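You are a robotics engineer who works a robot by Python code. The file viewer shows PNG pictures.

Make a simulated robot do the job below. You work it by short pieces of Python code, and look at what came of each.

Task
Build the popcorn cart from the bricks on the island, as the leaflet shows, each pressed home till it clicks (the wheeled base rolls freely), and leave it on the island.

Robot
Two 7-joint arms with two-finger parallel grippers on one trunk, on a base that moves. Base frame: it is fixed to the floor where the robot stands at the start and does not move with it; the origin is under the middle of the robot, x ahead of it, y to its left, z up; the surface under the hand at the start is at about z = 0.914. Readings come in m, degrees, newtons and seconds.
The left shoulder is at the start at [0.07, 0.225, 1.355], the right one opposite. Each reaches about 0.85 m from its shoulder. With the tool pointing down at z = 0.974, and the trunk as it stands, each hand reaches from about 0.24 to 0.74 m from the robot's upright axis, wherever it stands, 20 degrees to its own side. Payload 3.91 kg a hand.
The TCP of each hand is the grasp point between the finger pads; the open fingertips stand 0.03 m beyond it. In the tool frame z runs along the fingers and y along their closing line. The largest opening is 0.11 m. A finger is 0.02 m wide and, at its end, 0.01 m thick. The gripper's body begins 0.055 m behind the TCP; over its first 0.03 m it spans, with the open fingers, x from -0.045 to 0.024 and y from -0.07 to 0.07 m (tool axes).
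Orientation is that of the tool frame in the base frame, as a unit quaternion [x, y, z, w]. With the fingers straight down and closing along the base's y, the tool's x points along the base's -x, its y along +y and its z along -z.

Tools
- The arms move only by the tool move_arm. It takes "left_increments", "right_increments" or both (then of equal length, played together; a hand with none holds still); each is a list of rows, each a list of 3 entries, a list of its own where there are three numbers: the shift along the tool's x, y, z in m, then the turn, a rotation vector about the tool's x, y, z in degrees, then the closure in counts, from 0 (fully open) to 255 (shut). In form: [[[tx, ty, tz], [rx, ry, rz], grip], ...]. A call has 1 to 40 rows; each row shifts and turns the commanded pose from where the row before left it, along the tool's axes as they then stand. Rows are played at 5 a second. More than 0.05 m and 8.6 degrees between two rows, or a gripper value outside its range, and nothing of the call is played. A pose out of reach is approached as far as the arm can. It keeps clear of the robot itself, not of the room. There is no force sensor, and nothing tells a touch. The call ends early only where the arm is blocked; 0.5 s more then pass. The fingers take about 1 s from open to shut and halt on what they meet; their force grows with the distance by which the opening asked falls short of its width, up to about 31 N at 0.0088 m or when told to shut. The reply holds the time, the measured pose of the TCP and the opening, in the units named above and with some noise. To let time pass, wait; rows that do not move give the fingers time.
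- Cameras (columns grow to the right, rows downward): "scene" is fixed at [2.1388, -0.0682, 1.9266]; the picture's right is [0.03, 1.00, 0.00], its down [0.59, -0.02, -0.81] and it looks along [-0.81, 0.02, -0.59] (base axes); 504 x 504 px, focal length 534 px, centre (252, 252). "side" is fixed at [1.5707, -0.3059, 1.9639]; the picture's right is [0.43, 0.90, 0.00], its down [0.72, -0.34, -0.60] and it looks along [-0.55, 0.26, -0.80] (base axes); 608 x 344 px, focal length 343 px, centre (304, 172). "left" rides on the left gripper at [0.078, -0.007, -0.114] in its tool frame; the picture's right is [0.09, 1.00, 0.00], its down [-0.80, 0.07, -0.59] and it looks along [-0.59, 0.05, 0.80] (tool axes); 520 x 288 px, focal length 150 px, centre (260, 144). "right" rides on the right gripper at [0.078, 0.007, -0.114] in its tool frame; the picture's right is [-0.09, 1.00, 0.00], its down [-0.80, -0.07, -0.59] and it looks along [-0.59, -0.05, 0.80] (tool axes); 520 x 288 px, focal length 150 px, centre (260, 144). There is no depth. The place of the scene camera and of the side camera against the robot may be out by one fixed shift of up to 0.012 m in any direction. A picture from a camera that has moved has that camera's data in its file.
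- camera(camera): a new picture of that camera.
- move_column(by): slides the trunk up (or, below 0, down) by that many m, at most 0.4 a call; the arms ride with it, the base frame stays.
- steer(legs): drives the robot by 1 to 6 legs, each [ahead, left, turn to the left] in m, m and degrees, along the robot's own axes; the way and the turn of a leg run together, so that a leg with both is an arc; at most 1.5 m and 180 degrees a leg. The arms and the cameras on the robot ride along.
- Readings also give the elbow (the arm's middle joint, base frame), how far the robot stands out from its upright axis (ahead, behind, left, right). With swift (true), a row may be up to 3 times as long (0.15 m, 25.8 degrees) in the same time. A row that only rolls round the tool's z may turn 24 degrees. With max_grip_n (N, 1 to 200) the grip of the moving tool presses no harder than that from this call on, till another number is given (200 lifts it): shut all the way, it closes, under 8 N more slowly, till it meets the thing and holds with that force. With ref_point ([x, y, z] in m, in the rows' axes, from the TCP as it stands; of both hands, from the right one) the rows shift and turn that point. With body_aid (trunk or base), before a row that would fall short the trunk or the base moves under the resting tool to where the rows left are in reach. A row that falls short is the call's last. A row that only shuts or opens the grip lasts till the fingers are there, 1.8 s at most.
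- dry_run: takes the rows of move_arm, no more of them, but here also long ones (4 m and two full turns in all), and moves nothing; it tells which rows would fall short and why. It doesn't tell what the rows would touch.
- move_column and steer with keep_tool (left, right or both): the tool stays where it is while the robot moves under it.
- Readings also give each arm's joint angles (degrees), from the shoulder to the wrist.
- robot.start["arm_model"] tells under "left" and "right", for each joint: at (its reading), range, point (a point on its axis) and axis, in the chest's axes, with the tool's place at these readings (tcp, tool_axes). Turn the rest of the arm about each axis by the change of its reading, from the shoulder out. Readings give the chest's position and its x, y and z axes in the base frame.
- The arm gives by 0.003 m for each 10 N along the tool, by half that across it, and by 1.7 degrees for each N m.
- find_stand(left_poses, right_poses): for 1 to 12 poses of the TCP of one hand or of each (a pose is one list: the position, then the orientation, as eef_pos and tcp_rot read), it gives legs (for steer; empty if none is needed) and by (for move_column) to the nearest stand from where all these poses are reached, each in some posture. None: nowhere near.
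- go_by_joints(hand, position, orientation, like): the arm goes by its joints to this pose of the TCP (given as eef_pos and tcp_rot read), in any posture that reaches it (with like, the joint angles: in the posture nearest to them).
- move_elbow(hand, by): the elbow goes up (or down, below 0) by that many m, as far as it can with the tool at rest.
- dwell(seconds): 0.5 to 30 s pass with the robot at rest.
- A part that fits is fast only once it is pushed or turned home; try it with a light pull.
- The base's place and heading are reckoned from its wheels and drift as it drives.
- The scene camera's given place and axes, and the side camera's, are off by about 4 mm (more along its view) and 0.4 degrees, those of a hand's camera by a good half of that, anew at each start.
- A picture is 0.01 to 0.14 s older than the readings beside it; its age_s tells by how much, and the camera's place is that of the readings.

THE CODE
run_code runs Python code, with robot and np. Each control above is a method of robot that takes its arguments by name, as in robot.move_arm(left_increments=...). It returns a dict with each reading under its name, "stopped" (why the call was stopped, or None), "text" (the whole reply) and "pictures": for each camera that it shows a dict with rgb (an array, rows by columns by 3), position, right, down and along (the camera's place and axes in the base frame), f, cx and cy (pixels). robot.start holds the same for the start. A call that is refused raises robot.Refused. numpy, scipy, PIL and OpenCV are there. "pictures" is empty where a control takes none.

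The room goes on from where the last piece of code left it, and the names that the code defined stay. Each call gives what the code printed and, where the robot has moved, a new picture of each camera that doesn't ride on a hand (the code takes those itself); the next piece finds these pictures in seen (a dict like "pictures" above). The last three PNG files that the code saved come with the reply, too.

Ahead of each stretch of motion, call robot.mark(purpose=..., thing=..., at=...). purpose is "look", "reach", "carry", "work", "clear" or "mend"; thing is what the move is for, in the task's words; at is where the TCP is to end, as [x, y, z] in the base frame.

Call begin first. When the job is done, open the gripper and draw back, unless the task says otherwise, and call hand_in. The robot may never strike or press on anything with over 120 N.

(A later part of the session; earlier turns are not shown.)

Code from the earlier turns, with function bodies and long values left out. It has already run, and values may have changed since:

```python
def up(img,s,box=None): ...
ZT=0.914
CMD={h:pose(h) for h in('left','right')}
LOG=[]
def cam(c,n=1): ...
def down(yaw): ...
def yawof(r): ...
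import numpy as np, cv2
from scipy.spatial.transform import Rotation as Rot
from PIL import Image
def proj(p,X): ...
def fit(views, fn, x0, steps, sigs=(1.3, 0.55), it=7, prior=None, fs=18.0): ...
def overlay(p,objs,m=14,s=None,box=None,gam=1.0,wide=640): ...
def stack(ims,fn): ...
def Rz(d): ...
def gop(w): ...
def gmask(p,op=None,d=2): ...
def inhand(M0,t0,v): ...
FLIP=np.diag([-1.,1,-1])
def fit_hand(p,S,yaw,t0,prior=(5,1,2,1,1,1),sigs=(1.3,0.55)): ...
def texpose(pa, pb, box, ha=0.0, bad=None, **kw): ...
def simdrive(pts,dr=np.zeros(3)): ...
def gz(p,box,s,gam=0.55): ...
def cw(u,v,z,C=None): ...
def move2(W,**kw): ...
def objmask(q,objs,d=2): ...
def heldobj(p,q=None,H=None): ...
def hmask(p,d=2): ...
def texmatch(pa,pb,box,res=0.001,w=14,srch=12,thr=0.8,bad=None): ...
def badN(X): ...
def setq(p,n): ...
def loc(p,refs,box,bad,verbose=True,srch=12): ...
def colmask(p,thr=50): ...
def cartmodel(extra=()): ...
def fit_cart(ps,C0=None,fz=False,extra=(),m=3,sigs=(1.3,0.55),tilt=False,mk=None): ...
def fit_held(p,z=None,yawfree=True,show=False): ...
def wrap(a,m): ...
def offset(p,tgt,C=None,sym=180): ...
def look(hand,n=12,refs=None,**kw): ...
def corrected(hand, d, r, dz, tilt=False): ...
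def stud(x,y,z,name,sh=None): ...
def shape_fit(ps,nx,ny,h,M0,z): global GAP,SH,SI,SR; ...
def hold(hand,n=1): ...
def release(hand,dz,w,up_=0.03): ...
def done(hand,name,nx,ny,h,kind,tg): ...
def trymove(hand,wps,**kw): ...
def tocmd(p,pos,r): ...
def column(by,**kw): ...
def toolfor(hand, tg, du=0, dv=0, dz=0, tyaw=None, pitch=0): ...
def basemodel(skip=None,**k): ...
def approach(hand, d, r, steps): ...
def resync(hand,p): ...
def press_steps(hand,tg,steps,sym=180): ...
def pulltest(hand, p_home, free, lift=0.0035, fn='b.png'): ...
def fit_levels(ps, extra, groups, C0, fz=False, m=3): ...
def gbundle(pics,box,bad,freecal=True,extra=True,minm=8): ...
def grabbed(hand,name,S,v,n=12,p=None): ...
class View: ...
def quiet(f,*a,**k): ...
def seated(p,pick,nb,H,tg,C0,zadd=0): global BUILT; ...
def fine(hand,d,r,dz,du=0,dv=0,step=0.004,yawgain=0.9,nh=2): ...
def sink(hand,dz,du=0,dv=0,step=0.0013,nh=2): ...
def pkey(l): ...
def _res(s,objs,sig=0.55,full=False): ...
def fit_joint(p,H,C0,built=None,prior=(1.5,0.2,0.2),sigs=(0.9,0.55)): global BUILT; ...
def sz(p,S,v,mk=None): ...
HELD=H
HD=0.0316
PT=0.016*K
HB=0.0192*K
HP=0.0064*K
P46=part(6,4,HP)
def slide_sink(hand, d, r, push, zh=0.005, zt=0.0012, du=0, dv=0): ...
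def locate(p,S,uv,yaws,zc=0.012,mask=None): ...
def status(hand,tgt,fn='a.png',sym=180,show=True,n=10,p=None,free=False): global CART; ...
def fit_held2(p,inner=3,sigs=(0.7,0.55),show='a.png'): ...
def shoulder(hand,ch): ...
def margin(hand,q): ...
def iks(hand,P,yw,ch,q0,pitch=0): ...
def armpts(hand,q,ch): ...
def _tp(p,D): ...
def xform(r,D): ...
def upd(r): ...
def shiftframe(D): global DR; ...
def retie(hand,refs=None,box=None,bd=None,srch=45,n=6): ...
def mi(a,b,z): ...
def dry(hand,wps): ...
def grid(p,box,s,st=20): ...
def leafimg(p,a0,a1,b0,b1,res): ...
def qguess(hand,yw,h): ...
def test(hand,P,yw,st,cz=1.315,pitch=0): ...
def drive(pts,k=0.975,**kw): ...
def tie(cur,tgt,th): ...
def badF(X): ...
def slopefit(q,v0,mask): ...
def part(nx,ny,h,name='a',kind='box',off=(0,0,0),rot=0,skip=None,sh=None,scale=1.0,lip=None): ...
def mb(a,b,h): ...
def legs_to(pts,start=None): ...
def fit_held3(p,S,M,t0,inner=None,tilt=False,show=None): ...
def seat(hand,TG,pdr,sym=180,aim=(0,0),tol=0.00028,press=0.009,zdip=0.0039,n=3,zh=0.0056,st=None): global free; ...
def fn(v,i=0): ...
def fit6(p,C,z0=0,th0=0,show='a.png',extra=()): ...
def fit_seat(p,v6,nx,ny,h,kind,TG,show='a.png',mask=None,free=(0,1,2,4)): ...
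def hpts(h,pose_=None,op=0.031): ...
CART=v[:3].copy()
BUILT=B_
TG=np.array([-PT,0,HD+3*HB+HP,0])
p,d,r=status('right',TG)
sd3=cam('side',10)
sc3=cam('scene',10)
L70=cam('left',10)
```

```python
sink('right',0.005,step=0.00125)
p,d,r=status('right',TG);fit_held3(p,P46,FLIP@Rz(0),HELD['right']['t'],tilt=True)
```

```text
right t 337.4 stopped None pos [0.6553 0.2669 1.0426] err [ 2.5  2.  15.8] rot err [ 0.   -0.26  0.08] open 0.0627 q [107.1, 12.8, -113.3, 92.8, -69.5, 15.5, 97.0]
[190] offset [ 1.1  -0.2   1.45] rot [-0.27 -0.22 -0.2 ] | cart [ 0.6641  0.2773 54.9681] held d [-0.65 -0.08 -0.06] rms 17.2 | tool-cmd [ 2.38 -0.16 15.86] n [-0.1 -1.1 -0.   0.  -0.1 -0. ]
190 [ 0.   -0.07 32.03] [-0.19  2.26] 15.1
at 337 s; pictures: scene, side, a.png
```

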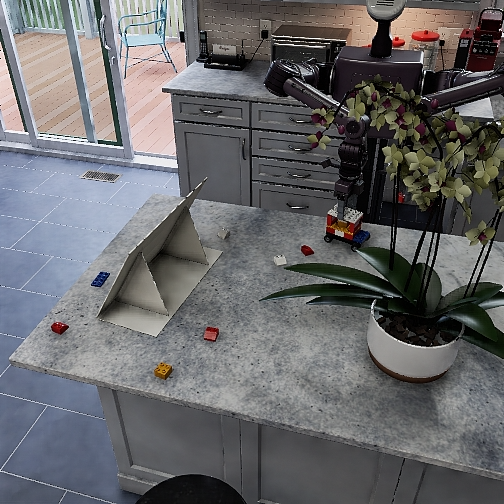

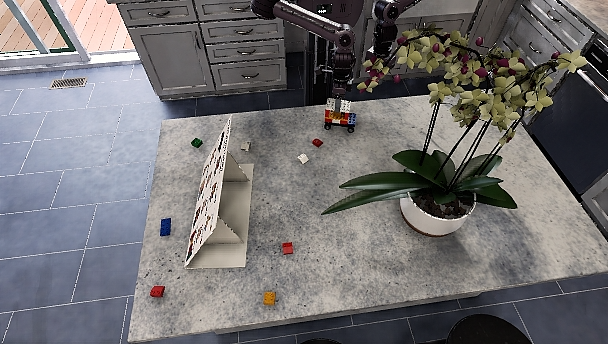

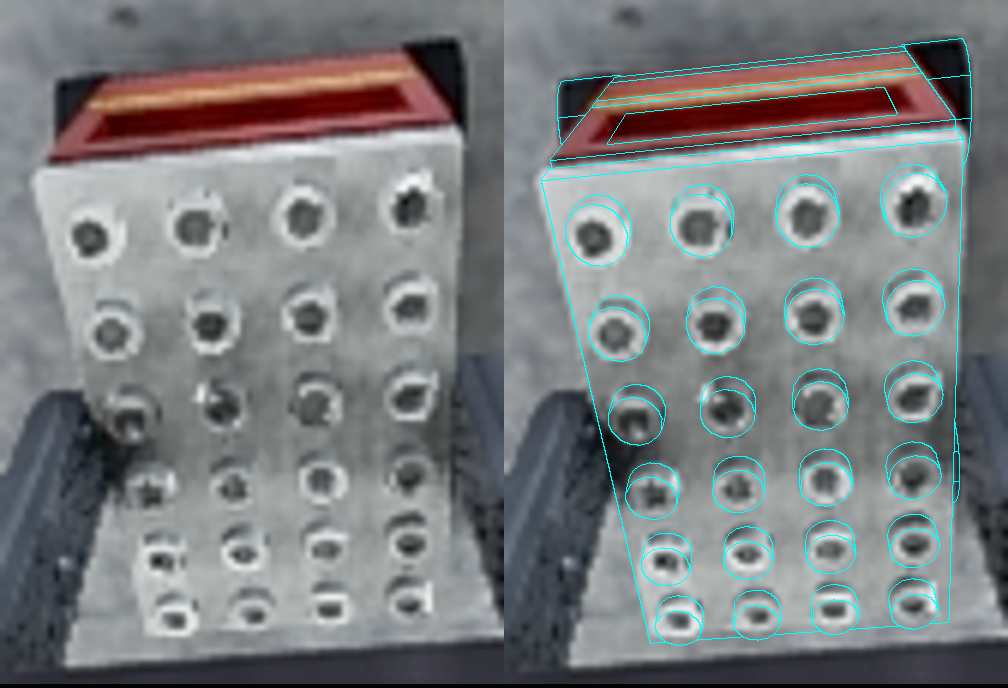

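```python
def profile(p,C,u=-0.0633,zs=np.arange(0.015,0.135,0.0004),vs=np.linspace(-0.016,0.016,17)):
    X=np.array([[cw(u,v_,z,C) for v_ in vs] for z in zs]);uv=proj(p['q'],X).astype(np.float32)
    return zs,cv2.remap(p['rgb'].astype(np.float32),uv[...,0]-0.5,uv[...,1]-0.5,cv2.INTER_CUBIC).mean(1)
W_=1300;img=np.full((6*150,W_,3),255,np.uint8)
for k,i in enumerate((179,183,184,185,186,190)):
    p_=LOG[i];zs,pr=profile(p_,p_['cart']);x=((zs-zs[0])/(zs[-1]-zs[0])*(W_-1)).astype(int)
    for z in range(20,135,10): xx=int((z/1000-zs[0])/(zs[-1]-zs[0])*(W_-1));cv2.line(img,(xx,k*150),(xx,k*150+149),(220,220,220),1);cv2.putText(img,str(z),(xx+2,k*150+12),0,0.4,(0,0,0),1)
    for c,col in enumerate(((255,0,0),(0,160,0),(0,0,255))): cv2.polylines(img,[np.c_[x,k*150+149-pr[:,c]*0.55].astype(np.int32)],False,col,1)
    cv2.putText(img,str(i),(5,k*150+40),0,0.6,(0,0,0),1)
    G=pr[:,1];R_=pr[:,0]
    def cross(y,lo,hi,up_):
        m=(zs>lo)&(zs<hi);dy=np.gradient(y)[m]*(1 if up_ else -1);w=np.maximum(dy-0.5*dy.max(),0);return (w@zs[m])/w.sum()*1000
    m=(zs>0.044)&(zs<0.064);w=np.maximum(G[m]-(G[m].max()+G[m].min())/2,0)
    print(i,'stripe',round(w@zs[m]/w.sum()*1000,2),'open lo',round(cross(R_,0.056,0.074,False),2),'open hi',round(cross(R_,0.078,0.094,True),2),'plate',round(cross(G,0.092,0.125,True),2),'cam',(Rz(-p_['cart'][2])@(p_['q']['position']-np.r_[p_['cart'][:2],ZT])*1000).round(1),'cart',p_['cart'])
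Image.fromarray(img).save('a.png')
```

```text
179 stripe 53.81 open lo 61.77 open hi 87.28 plate 108.11 cam [-96.    6.1 259.1] cart [ 0.6629  0.2754 54.6655]
183 stripe 53.94 open lo 61.77 open hi 87.72 plate 101.22 cam [-95.5   6.2 249.4] cart [ 0.6629  0.2754 54.7217]
184 stripe 54.89 open lo 62.37 open hi 87.14 plate 101.08 cam [-94.5   6.5 247. ] cart [ 0.6631  0.2758 54.7745]
185 stripe 54.89 open lo 62.47 open hi 87.11 plate 100.94 cam [-94.3   6.6 246.9] cart [ 0.6634  0.2763 54.7647]
186 stripe 56.33 open lo 63.59 open hi 87.61 plate 101.02 cam [-94.8   7.1 244.5] cart [ 0.6634  0.2764 54.8931]
190 stripe 55.59 open lo 62.94 open hi 87.25 plate 100.43 cam [-96.    7.3 243.7] cart [ 0.6641  0.2773 54.9681]
at 337 s; pictures: a.png
```

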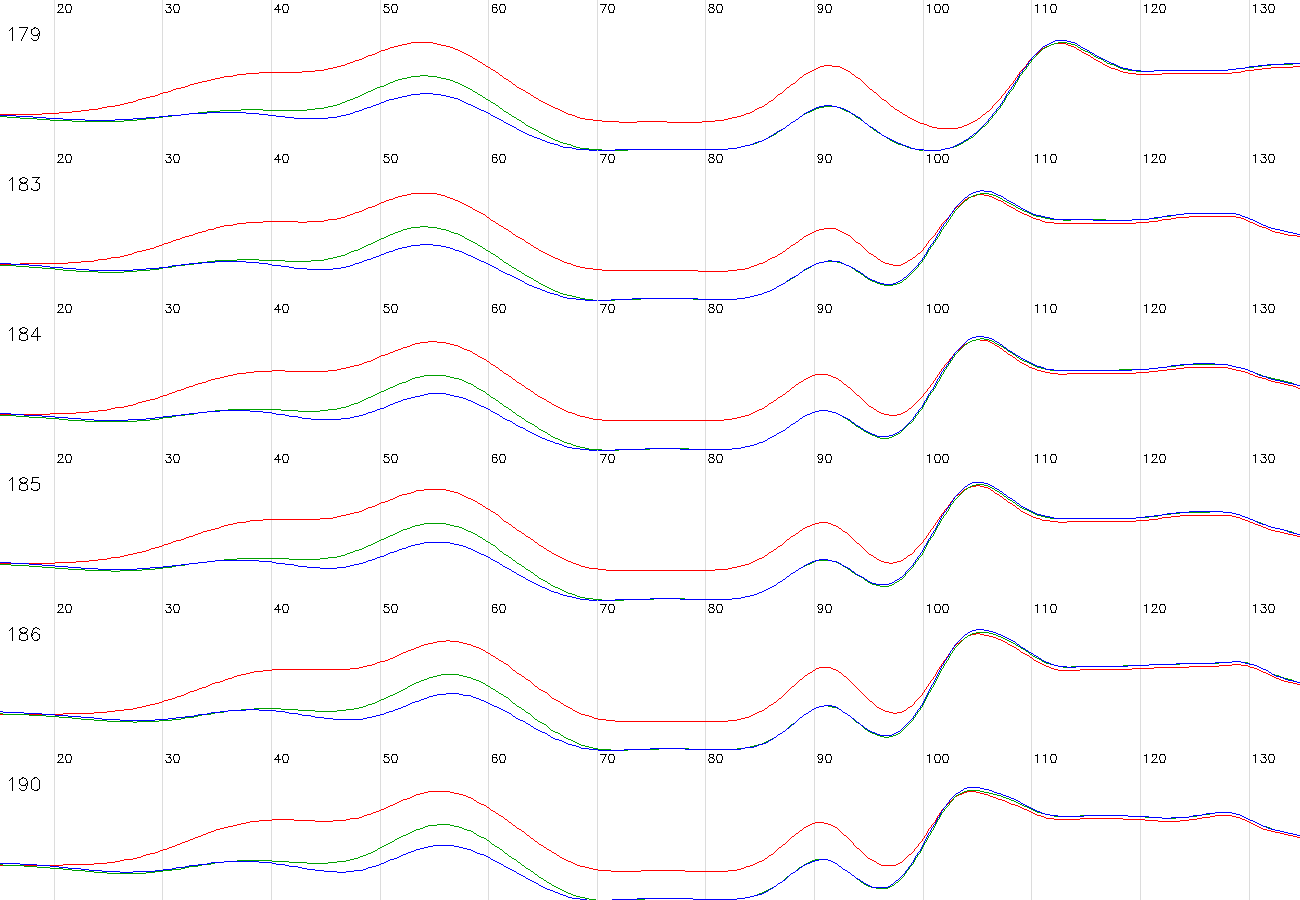

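```python
robot.mark(purpose='mend',thing='white 4x6 roof plate',at=(CMD['right'][0]+[0,0,0.015]).tolist())
sink('right',-0.0145,step=0.003,du=0.001)
p,d,r=status('right',TG);fit_held3(p,P46,FLIP@Rz(0),HELD['right']['t'],tilt=True)
def edges(p_):
    zs,pr=profile(p_,p_['cart']);G=pr[:,1];R_=pr[:,0]
    def cross(y,lo,hi,up_):
        m=(zs>lo)&(zs<hi);dy=np.gradient(y)[m]*(1 if up_ else -1);w=np.maximum(dy-0.5*dy.max(),0);return (w@zs[m])/w.sum()*1000
    m=(zs>0.044)&(zs<0.064);w=np.maximum(G[m]-(G[m].max()+G[m].min())/2,0)
    print('stripe',round(w@zs[m]/w.sum()*1000,2),'open lo',round(cross(R_,0.056,0.074,False),2),'open hi',round(cross(R_,0.078,0.094,True),2),'plate',round(cross(G,0.092,0.125,True),2))
edges(p)
```

```text
right t 339.1 stopped None pos [0.6551 0.2664 1.0428] err [1.7 0.7 1.5] rot err [ 0.05 -0.1   0.18] open 0.0627 q [107.3, 13.1, -112.9, 93.6, -70.0, 15.2, 97.4]
[191] offset [ 1.27 -0.36  1.65] rot [-0.21 -0.04 -0.05] | cart [ 0.6636  0.2766 54.8406] held d [-0.65 -0.1  -0.04] rms 17.1 | tool-cmd [ 1.6  -1.53  1.56] n [ 0.5 -2.8  0.7 -0.  -0.1 -0.1]
191 [ 0.13 -0.09 31.82] [-0.18  2.36] 14.9
stripe 56.71 open lo 63.98 open hi 88.41 plate 101.66
at 339 s; pictures: scene, side, a.png
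```

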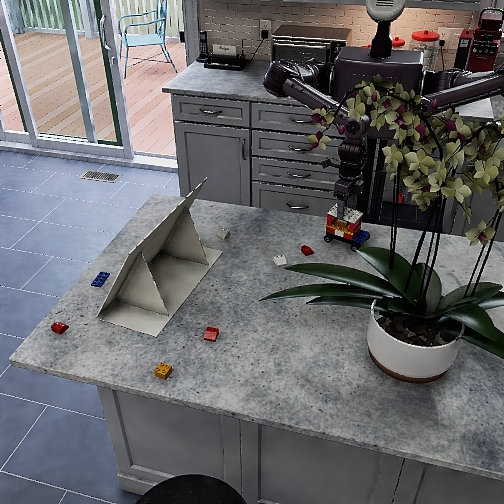

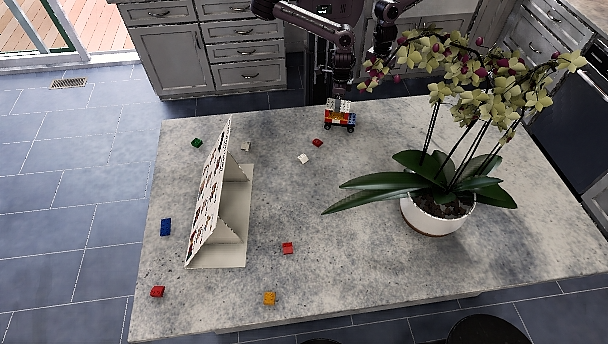

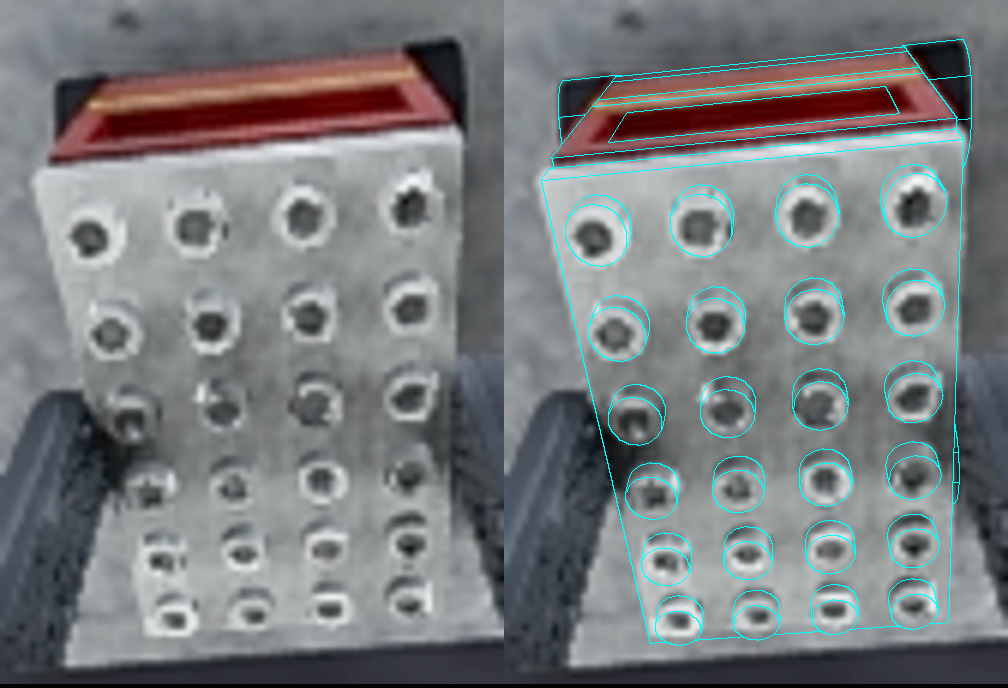

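```python
pc,rc=CMD['right'];p1=pc+[0,0,0.001];fr=np.array([0.0015,-0.002,0])
ph=cw(-PT,0,0.0953+0.0064+0.0045+0.004+0.03+0.007)-fr
wps=[(p1,rc,gop(0.085)),(p1+[0,0,0.022],rc,gop(0.1),0.011),(ph,down(CART[2]+90),0),(ph,down(CART[2]+90),0)]
print(p1,ph)
r=trymove('right',wps);HELD['right']=None
R107=look('right');v6=fit6(R107,CART,0,0,show=None,extra=[('roof',6,4,HP,'box',(-PT,0,TG[2]+0.002),0)]);w=fit_seat(R107,v6,6,4,HP,'box',TG,free=(0,1,2,3,4,5))
up(R107['rgb'],8,(190,50,330,160)).save('b.png')
```

```text
[0.6534 0.2657 1.0423] [0.6529 0.2656 1.0612]
right t 343.0 stopped None pos [0.6533 0.2657 1.0629] err [0.4 0.1 1.7] rot err [-0.4   0.25 -0.12] open 0.1099 q [119.3, 8.7, -124.7, 96.8, -57.5, 25.3, 14.1]
loc 192 517 n [ 1.52 -2.44 -0.29 -0.03  0.06 -0.01] res 0.08 tool [0.6541 0.2634 1.0612] -cmd [ 1.12 -2.21  0.02] [-0.19  0.2  -0.13]
cart [ 0.6635  0.2758 54.3724 -0.      0.183   0.4401] 14.1
cart [ 0.6631  0.2756 55.1628  0.0004  0.2564  0.7515] part {0: -0.26, 1: 0.0, 2: 2.03, 3: -0.13, 4: 1.49, 5: -0.4} 13.6
at 343 s; pictures: scene, side, a.png, b.png
```

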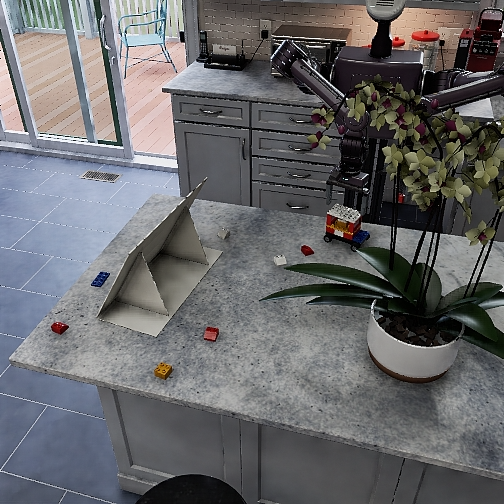

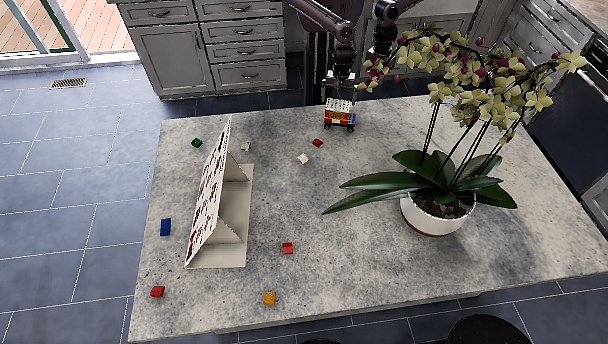

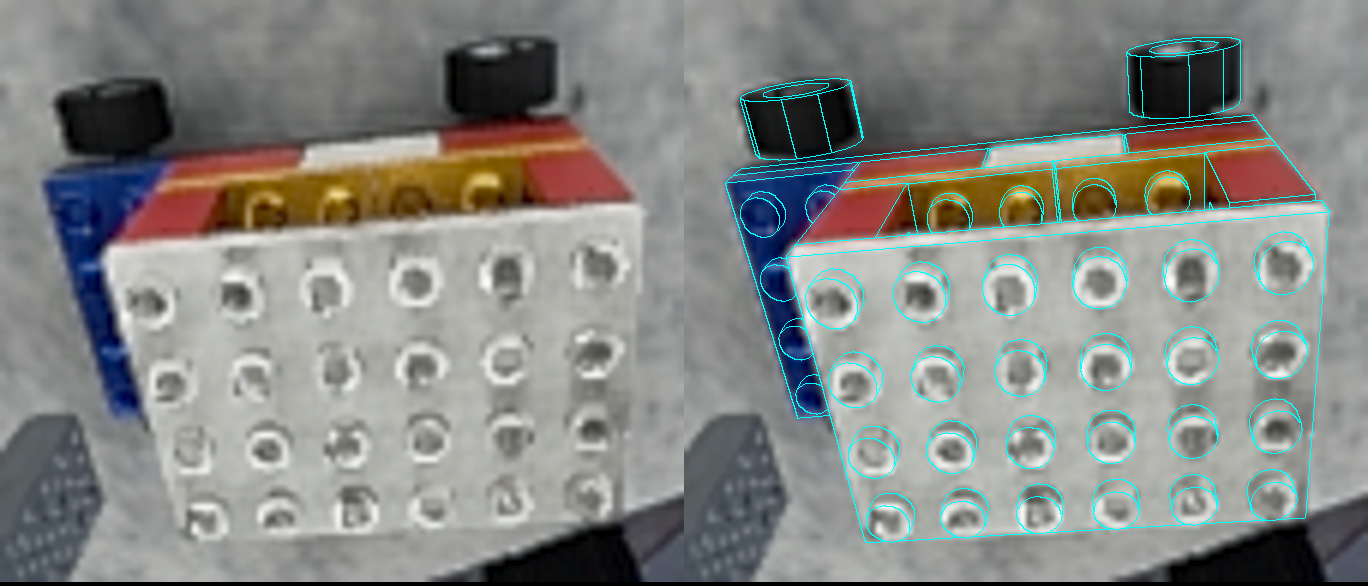

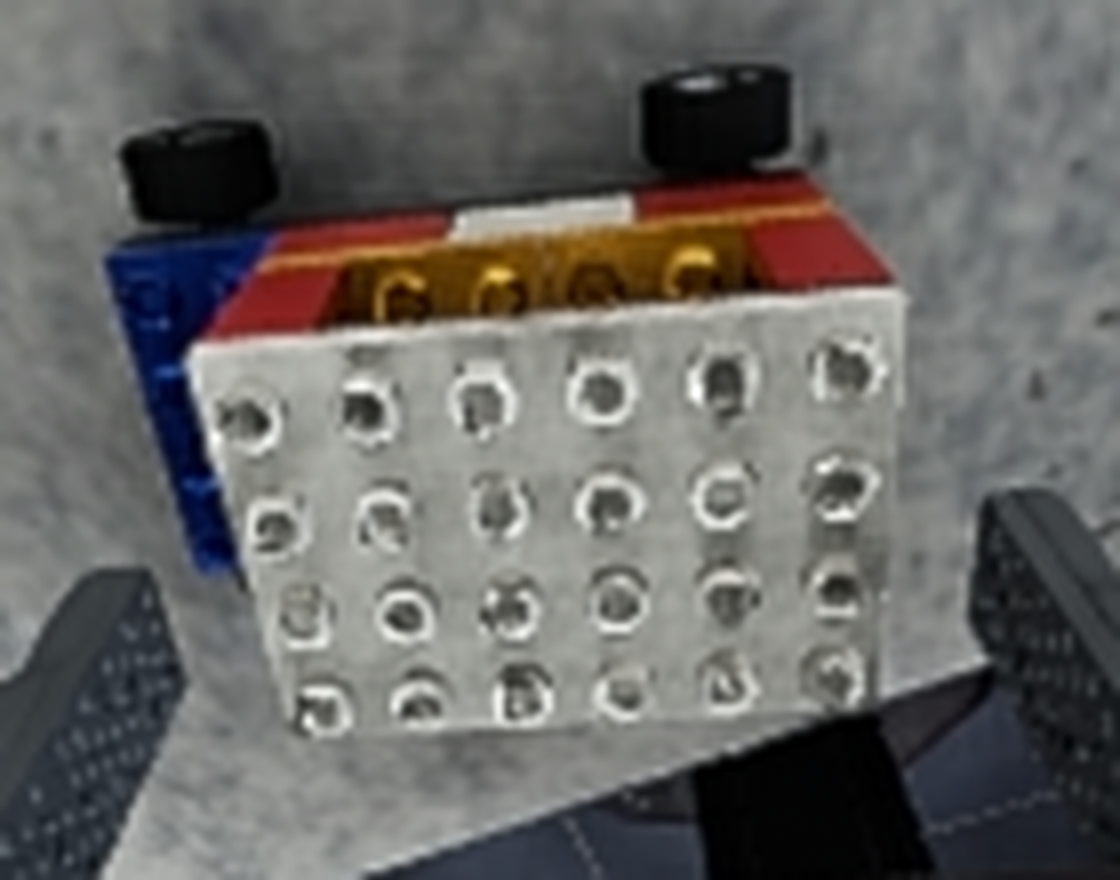

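```python
def fit_roof(ps,C,show='a.png',v0=None):
    global BUILT
    B_=BUILT;BUILT=B_[:8];S=cartmodel();BUILT=B_
    W1=part(1,4,2*HB,'p8','win');W2=part(1,4,2*HB,'p9','win');Sp=part(6,4,HP,'p10','box');z0=HD+HB+HP
    ry=lambda a:Rot.from_euler('y',a,degrees=True).as_matrix()
    def fn(v,i=0):
        M=Rz(v[2]);c=np.r_[v[:2],ZT]
        return [(S,M,c),(W1,M@ry(v[3]),c+M@[1.5*PT,0,z0],1),(W2,M@ry(v[4]),c+M@[-3.5*PT,0,z0],1),(Sp,M@Rot.from_euler('xyz',[v[9],v[7],v[10]],degrees=True).as_matrix(),c+M@[-PT+v[5]/1000,v[8]/1000,z0+2*HB+v[6]/1000],2)]
    v=np.r_[C[:3],0,0,0,2,2,0,0,0] if v0 is None else np.r_[C[:3],v0]
    v,e=fit([View(p['q'],fn(v),m=3,mask=gmask(p,d=1)) for p in ps],fn,v,[3e-4,3e-4,.4,.6,.6,.3,.4,.5,.3,.5,.4],sigs=(0.8,0.55))
    print('cart',v[:3].round(4),'lean front/rear',v[3:5].round(2),'roof u,z,tilt,v,roll,yaw',v[5:].round(2),'| gaps rear/front',round(v[6]+39.8*np.radians(v[7]),2),round(v[6]-39.8*np.radians(v[7]),2),'rms',round(e,1))
    if show: stack([overlay(ps[0]['q'],fn(v),gam=0.7,m=6,wide=900)],show)
    return v
vr=fit_roof([R107],np.array([0.6635,0.2762,54.9]))
```

```text
cart [ 0.6636  0.276  54.9075] lean front/rear [1.14 0.2 ] roof u,z,tilt,v,roll,yaw [ 0.37  1.75  2.2   0.09  0.49 -0.17] | gaps rear/front 3.28 0.22 rms 13.8
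at 343 s; pictures: a.png
```

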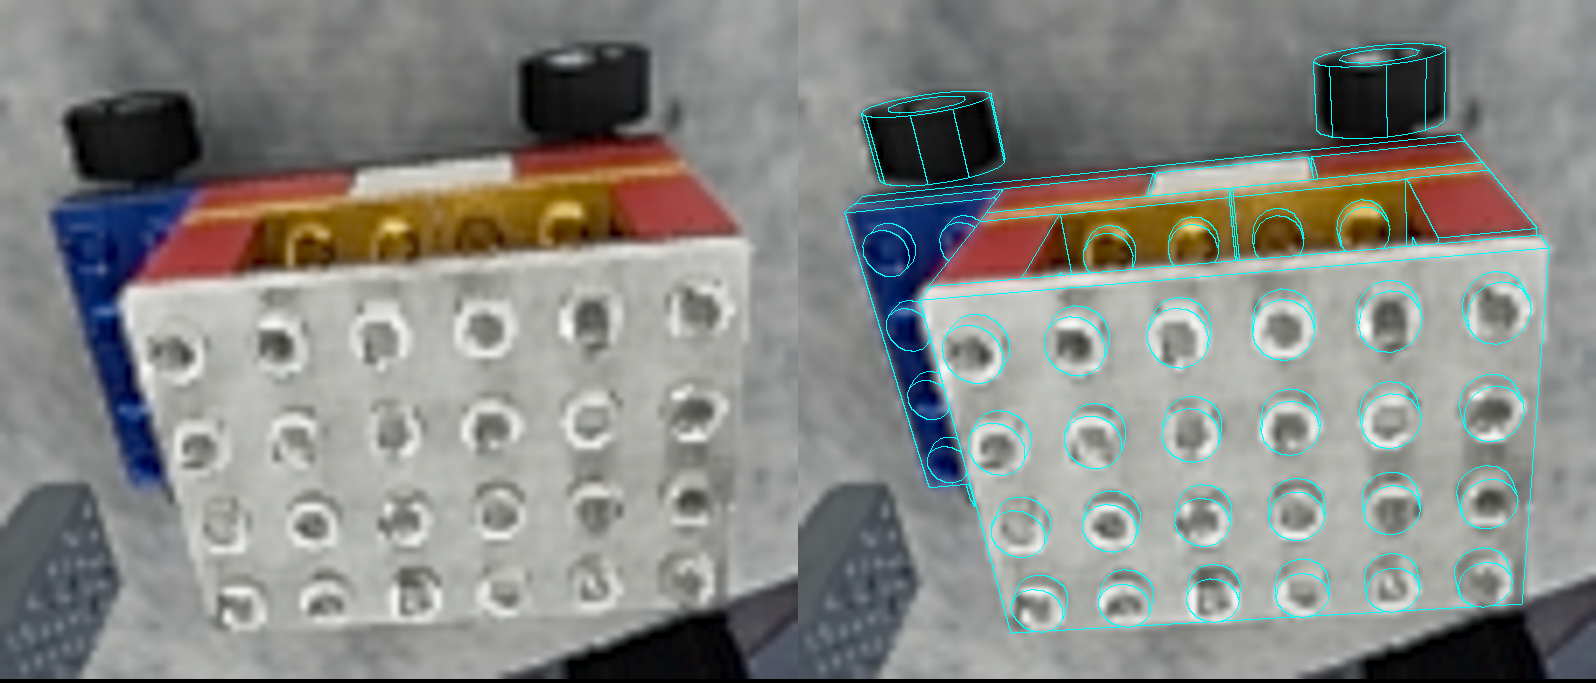

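```python
CART=vr[:3].copy();fr=R107['tool'][0]-CMD['right'][0];V_=Rz(CART[2])[:,1];U_=Rz(CART[2])[:,0]
def roofpose(z,tilt,du=0):
    # tool pose for a roof centre z above its seat and pitched by tilt
    Rr=Rot.from_rotvec(V_*np.radians(tilt));c=cw(-PT+du,0,TG[2]+z);return c+Rr.apply([0,0,0.021])-fr,Rr*down(CART[2]+90+0.1)
p1,r1=roofpose(0.00175,1.6,0.0003)
r=trymove('right',[(p1,r1,0,0.008),(p1,r1,0),(p1,r1,255)])
R108=look('right');vr=fit_roof([R108],CART,v0=vr[3:])
```

```text
right t 345.2 stopped None pos [0.6548 0.2648 1.0329] err [ 1.  -1.1  0.9] rot err [0.1  0.19 0.04] open 0.0949 q [115.7, 6.6, -126.4, 94.4, -56.7, 23.4, 13.4]
loc 193 472 n [-0.1  -3.23 -0.36  0.09  0.09  0.08] res 0.08 tool [0.6552 0.2628 1.0322] -cmd [ 1.39 -3.13  0.2 ] [ 0.22  0.09 -0.06]
cart [ 0.6634  0.2755 54.8044] lean front/rear [0.33 1.4 ] roof u,z,tilt,v,roll,yaw [0.15 1.76 2.63 0.13 0.57 0.03] | gaps rear/front 3.58 -0.07 rms 14.0
at 345 s; pictures: scene, side, a.png
```

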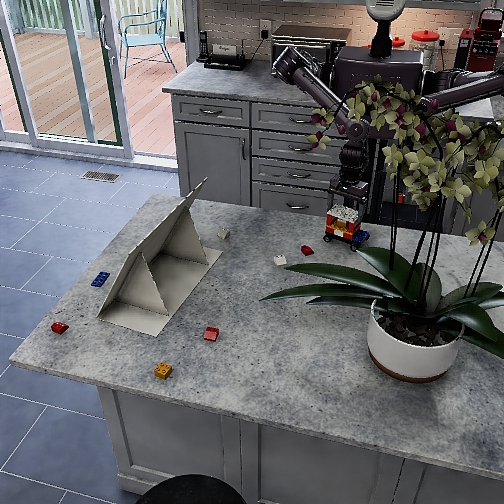

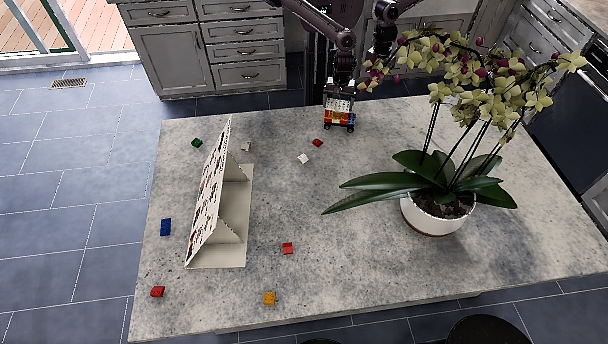

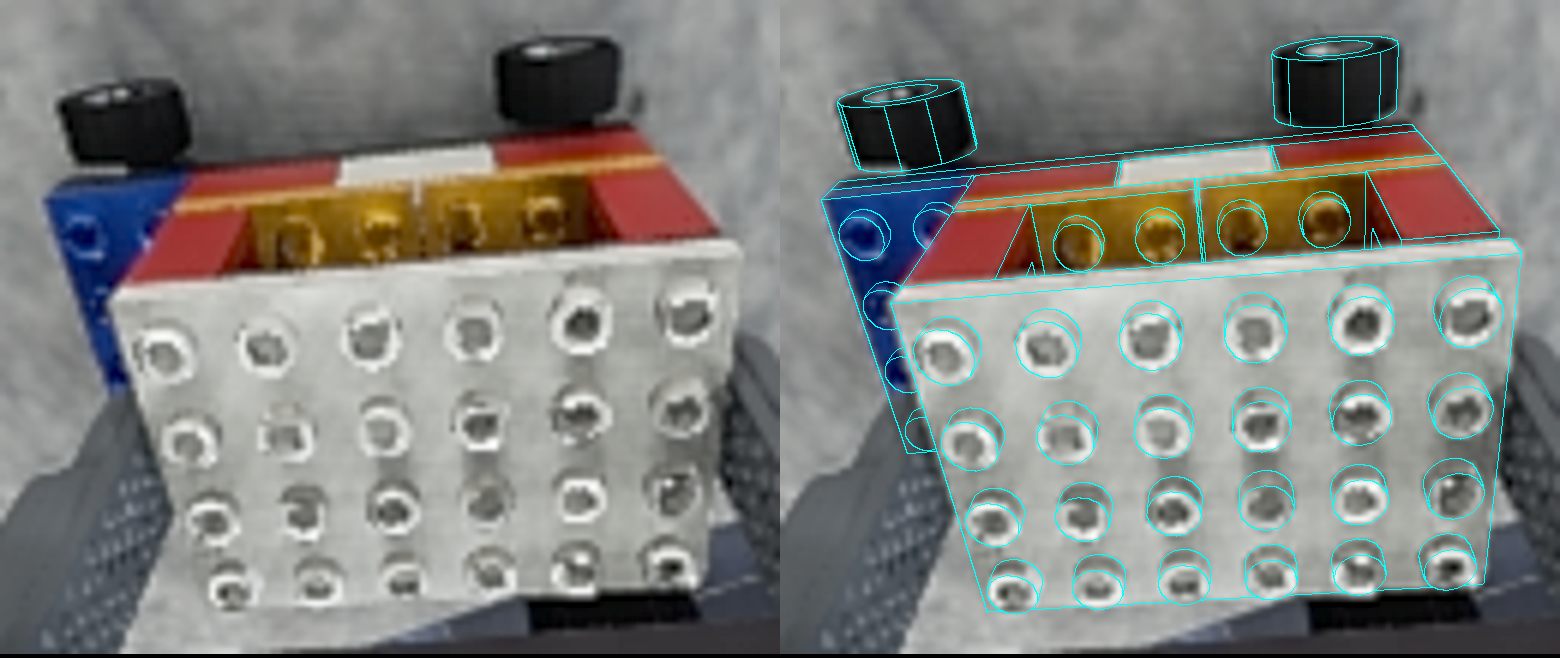

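```python
robot.mark(purpose='work',thing='white 4x6 roof plate',at=roofpose(0,0)[0].tolist())
pa,ra=roofpose(-0.002,1.2,0.0002);pb,rb=roofpose(-0.0095,-0.6,0.0)
r=trymove('right',[(pa,ra,255,0.0015),(pb,rb,255,0.0011),(pb,rb,255),(pb,rb,255)])
R109=look('right');vr2=fit_roof([R109],vr[:3],v0=[0,0,0,0.8,1,0,0,0])
```

```text
right t 347.9 stopped None pos [0.6537 0.2662 1.0307] err [0.5 1.2 9.9] rot err [-0.6   0.38 -0.07] open 0.0949 q [115.8, 7.5, -127.0, 95.1, -54.8, 22.5, 13.6]
loc 194 476 n [-0.32 -2.28 -0.48  0.05  0.04 -0.06] res 0.08 tool [0.6552 0.2629 1.0311] -cmd [ 2.01 -2.05 10.3 ] [-0.48  0.27 -0.05]
cart [ 0.664   0.2762 54.8296] lean front/rear [-0.1   0.81] roof u,z,tilt,v,roll,yaw [ 0.03  0.83  1.02  0.02  0.07 -0.05] | gaps rear/front 1.54 0.12 rms 13.8
at 348 s; pictures: scene, side, a.png
```

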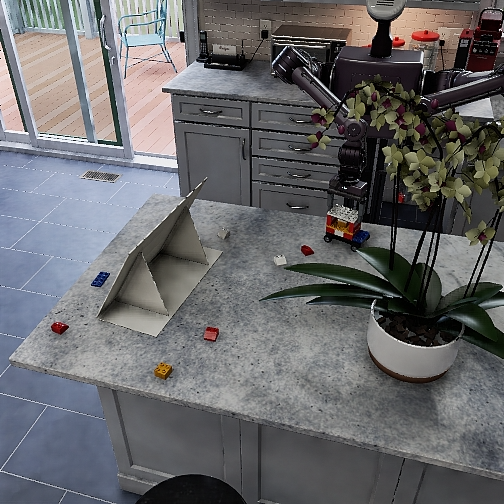

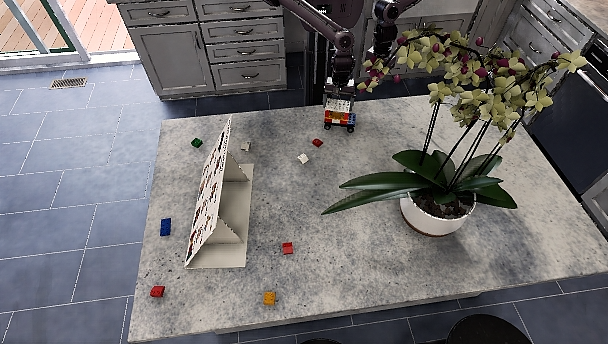

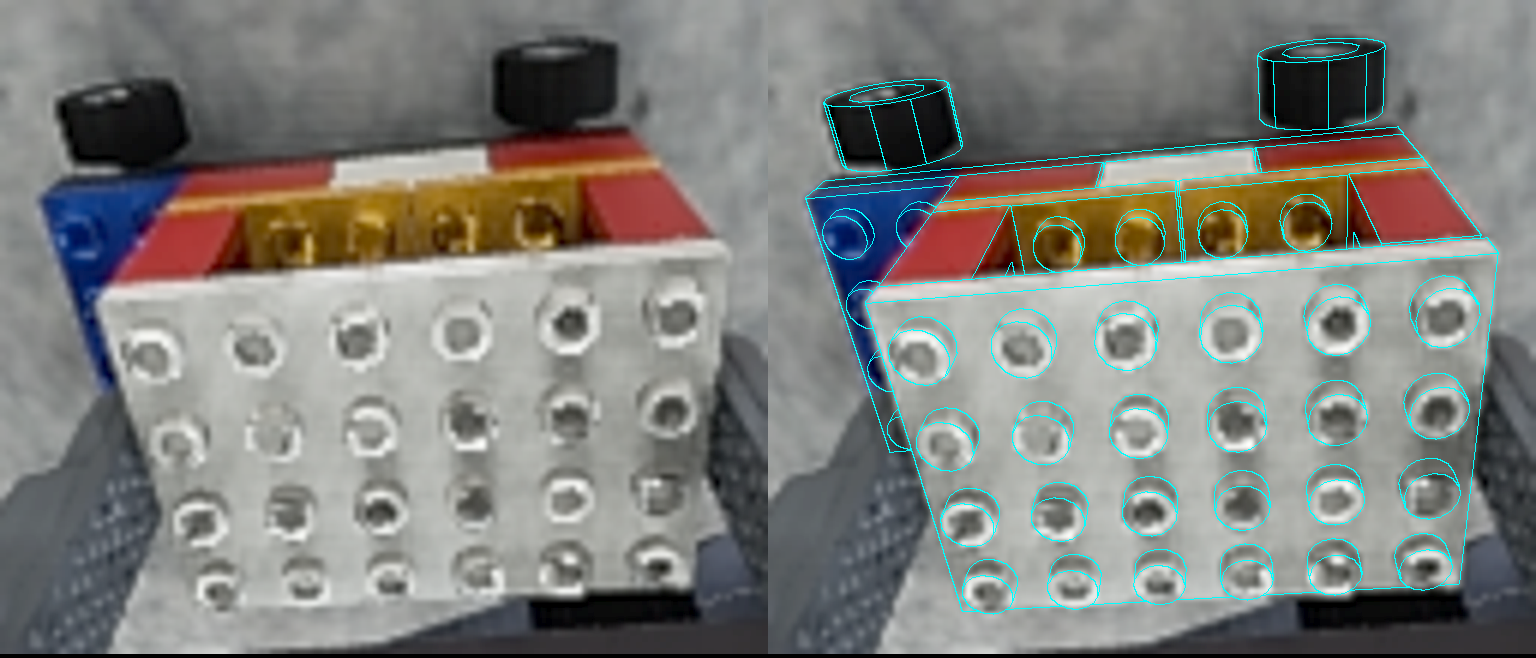

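```python
pb,rb=roofpose(-0.012,-2.0,0.0)
r=trymove('right',[(pb,rb,255,0.0007),(pb,rb,255),(pb,rb,255)])
R110=look('right');vr2=fit_roof([R110],vr2[:3],v0=[0,0,0,0.4,0.5,0,0,0]);fit6(R110,vr2[:3],0,0,show=None,extra=[('roof',6,4,HP,'box',(-PT,0,TG[2]),0)])
```

```text
right t 349.4 stopped None pos [0.6545 0.2652 1.0304] err [ 1.6  0.6 12.2] rot err [-0.83  0.29  0.07] open 0.0949 q [115.6, 8.6, -126.8, 96.0, -54.0, 21.4, 13.6]
loc 195 485 n [ 0.38 -3.22 -0.18  0.11  0.08 -0.13] res 0.08 tool [0.6549 0.2627 1.0301] -cmd [ 2.04 -1.91 11.85] [-0.76  0.26 -0.05]
cart [ 0.6641  0.2763 54.7352] lean front/rear [0.08 0.77] roof u,z,tilt,v,roll,yaw [-0.06 -0.23  0.04  0.07  0.06  0.16] | gaps rear/front -0.2 -0.25 rms 14.6
cart [ 0.6633  0.2764 55.0843  0.0013  0.7979  0.1073] 15.4
at 349 s; pictures: scene, side, a.png
```

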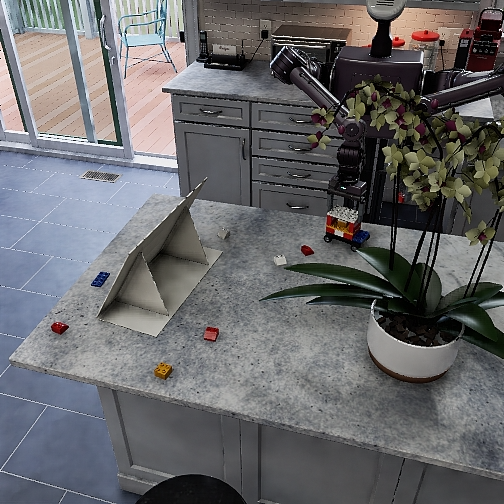

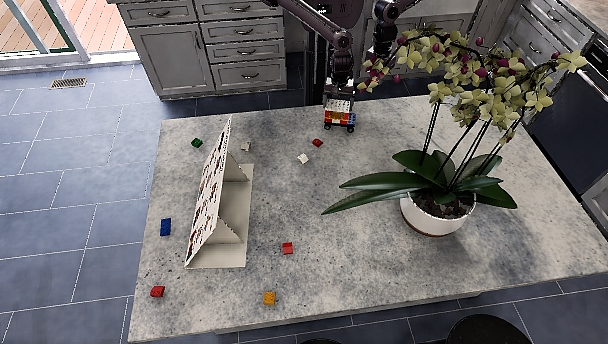

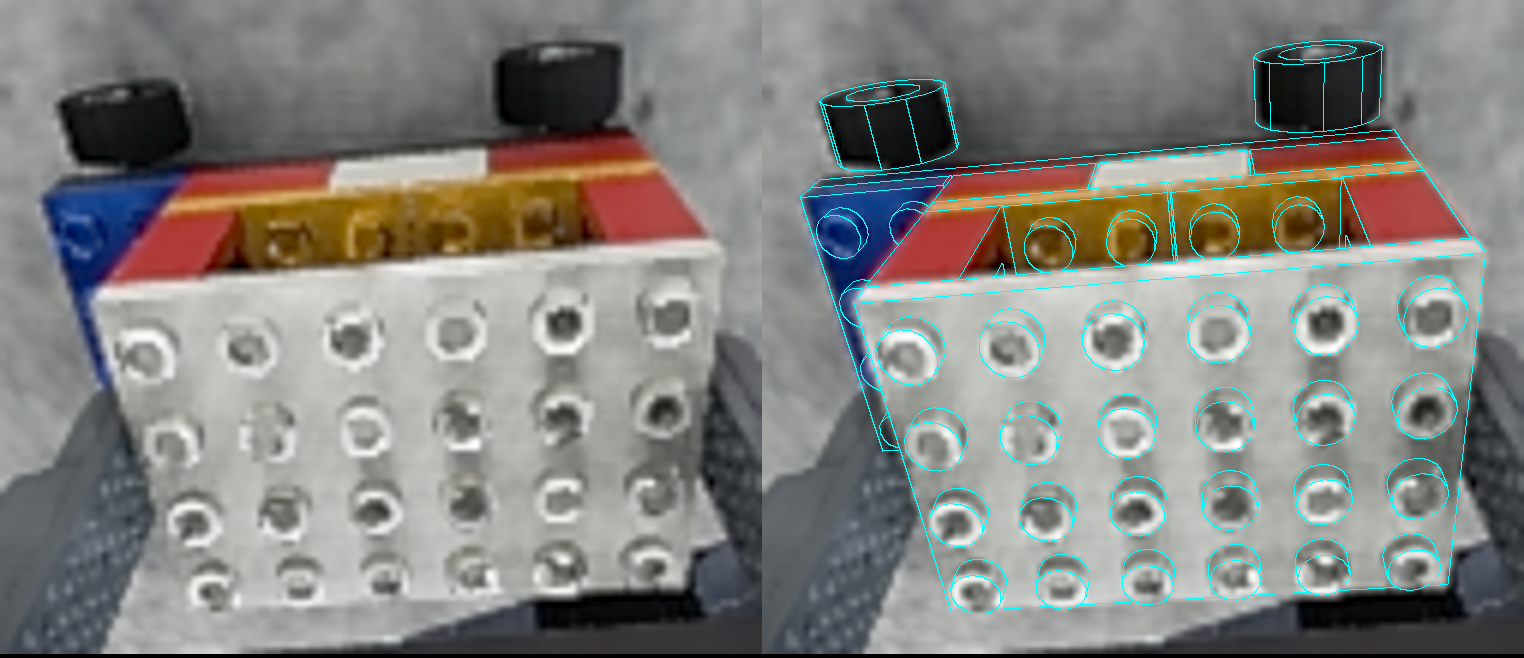

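```python
pa,ra=roofpose(0.003,-1.1,0.0008)
r=trymove('right',[(pa,ra,255,0.005),(pa,ra,255)])
R111=look('right');ex_=[('roof',6,4,HP,'box',(-PT,0,TG[2]),0)]
for x in(R110,R111): print(fit_cart([x],C0=vr2[:3],fz=True,extra=ex_)[:2])
stack([np.hstack([gz(x,(190,55,320,160),5,0.7) for x in(R110,R111)])],'a.png')
```

```text
right t 350.5 stopped None pos [0.6546 0.265  1.0331] err [ 1.1 -0.5 -0.2] rot err [-0.17 -0.08  0.08] open 0.0949 q [116.1, 8.9, -126.3, 96.9, -54.4, 21.3, 14.1]
loc 196 487 n [-0.06 -2.56 -1.01  0.2   0.02 -0.02] res 0.08 tool [0.6542 0.2624 1.031 ] -cmd [ 0.68 -3.15 -2.29] [ 0.02 -0.1  -0.03]
(array([ 0.664 ,  0.2763, 54.8682, -0.0001]), np.float64(14.592951869229747))
(array([ 0.6632,  0.276 , 54.8712,  0.0007]), np.float64(14.119353568340888))
at 351 s; pictures: scene, side, a.png
```

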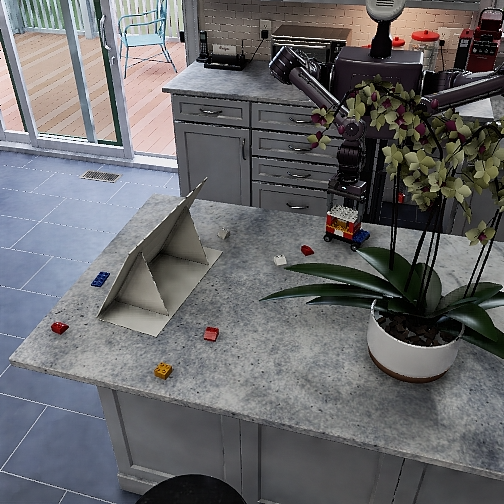

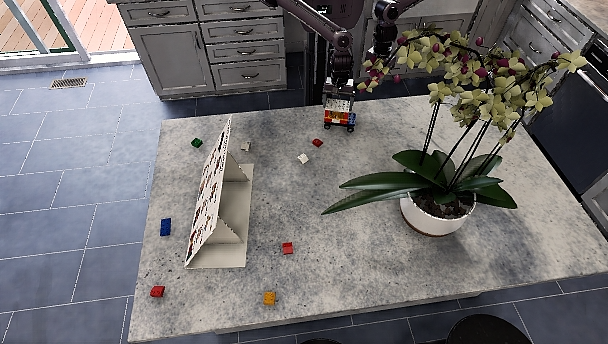

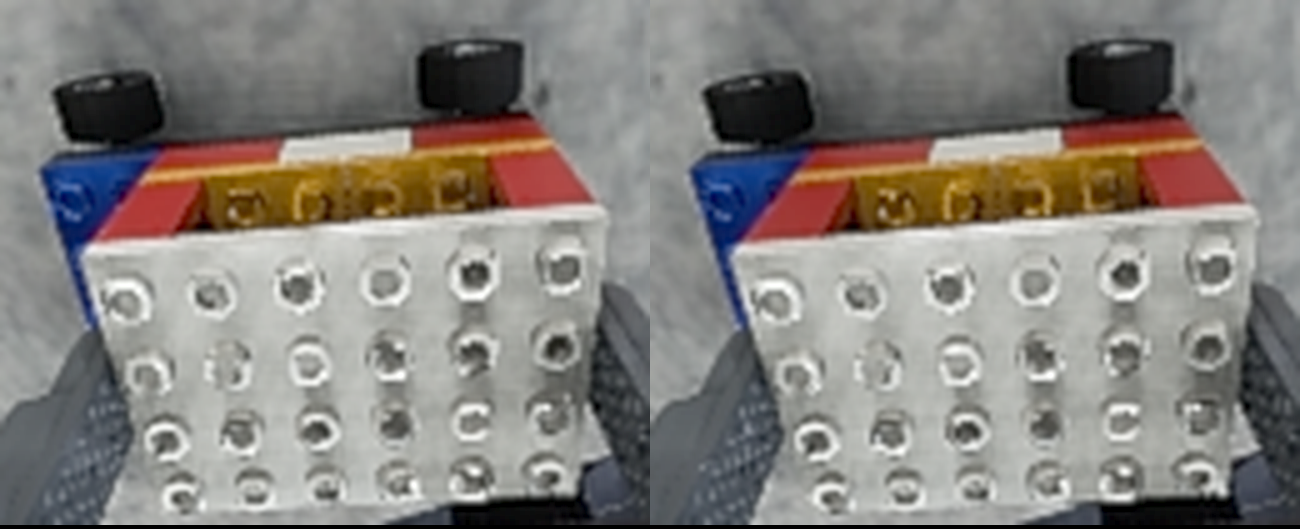

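```python
sink('right',-0.002,step=0.002,nh=1)
R112=look('right');v,e,o=fit_cart([R112],C0=vr2[:3],fz=True,extra=ex_);print(v,e,R112['tool'][0][2]-R110['tool'][0][2])
if v[3]>0.0018:
    robot.mark(purpose='clear',thing='white 4x6 roof plate',at=(CMD['right'][0]+[0,0,0.03]).tolist())
    pc,rc=CMD['right'];p1=pc-[0,0,v[3]+0.0002]
    r=trymove('right',[(p1,rc,255,0.002),(p1,rc,0),(p1+[0,0,0.034],down(yawof(rc)),0,0.012)])
    done('right','white roof',6,4,HP,'box',TG)
    R113=look('right');vr3=fit_roof([R113],v[:3],v0=[0,0,0,0,0,0,0,0]);CART=vr3[:3].copy()
```

```text
right t 351.0 stopped None pos [0.6547 0.2659 1.0344] err [ 1.2  0.4 -0.9] rot err [-0.2  -0.19  0.08] open 0.0949 q [116.3, 8.9, -126.1, 96.9, -54.6, 21.5, 14.1]
loc 197 485 n [ 1.13 -2.   -1.07 -0.01  0.14 -0.05] res 0.08 tool [0.6545 0.2635 1.0339] -cmd [ 0.97 -2.04 -1.39] [-0.05 -0.14 -0.05]
[ 0.6635  0.277  54.8155  0.0037] 14.178998316618312 0.003764729856578386
right t 353.0 stopped None pos [0.6545 0.2665 1.0657] err [1.  1.  0.3] rot err [ 0.33 -0.11  0.04] open 0.1097 q [119.5, 9.3, -124.2, 97.0, -57.6, 25.2, 13.6]
loc 198 528 n [ 1.17 -2.15  0.1   0.14 -0.01 -0.02] res 0.08 tool [0.6546 0.2633 1.0646] -cmd [ 1.03 -2.22 -0.83] [ 0.32 -0.21 -0.05]
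cart [ 0.6648  0.2777 54.8342] lean front/rear [0.22 0.97] roof u,z,tilt,v,roll,yaw [ 0.29  0.07 -0.56 -0.08 -0.1  -0.08] | gaps rear/front -0.32 0.45 rms 13.5
at 353 s; pictures: scene, side, a.png
```

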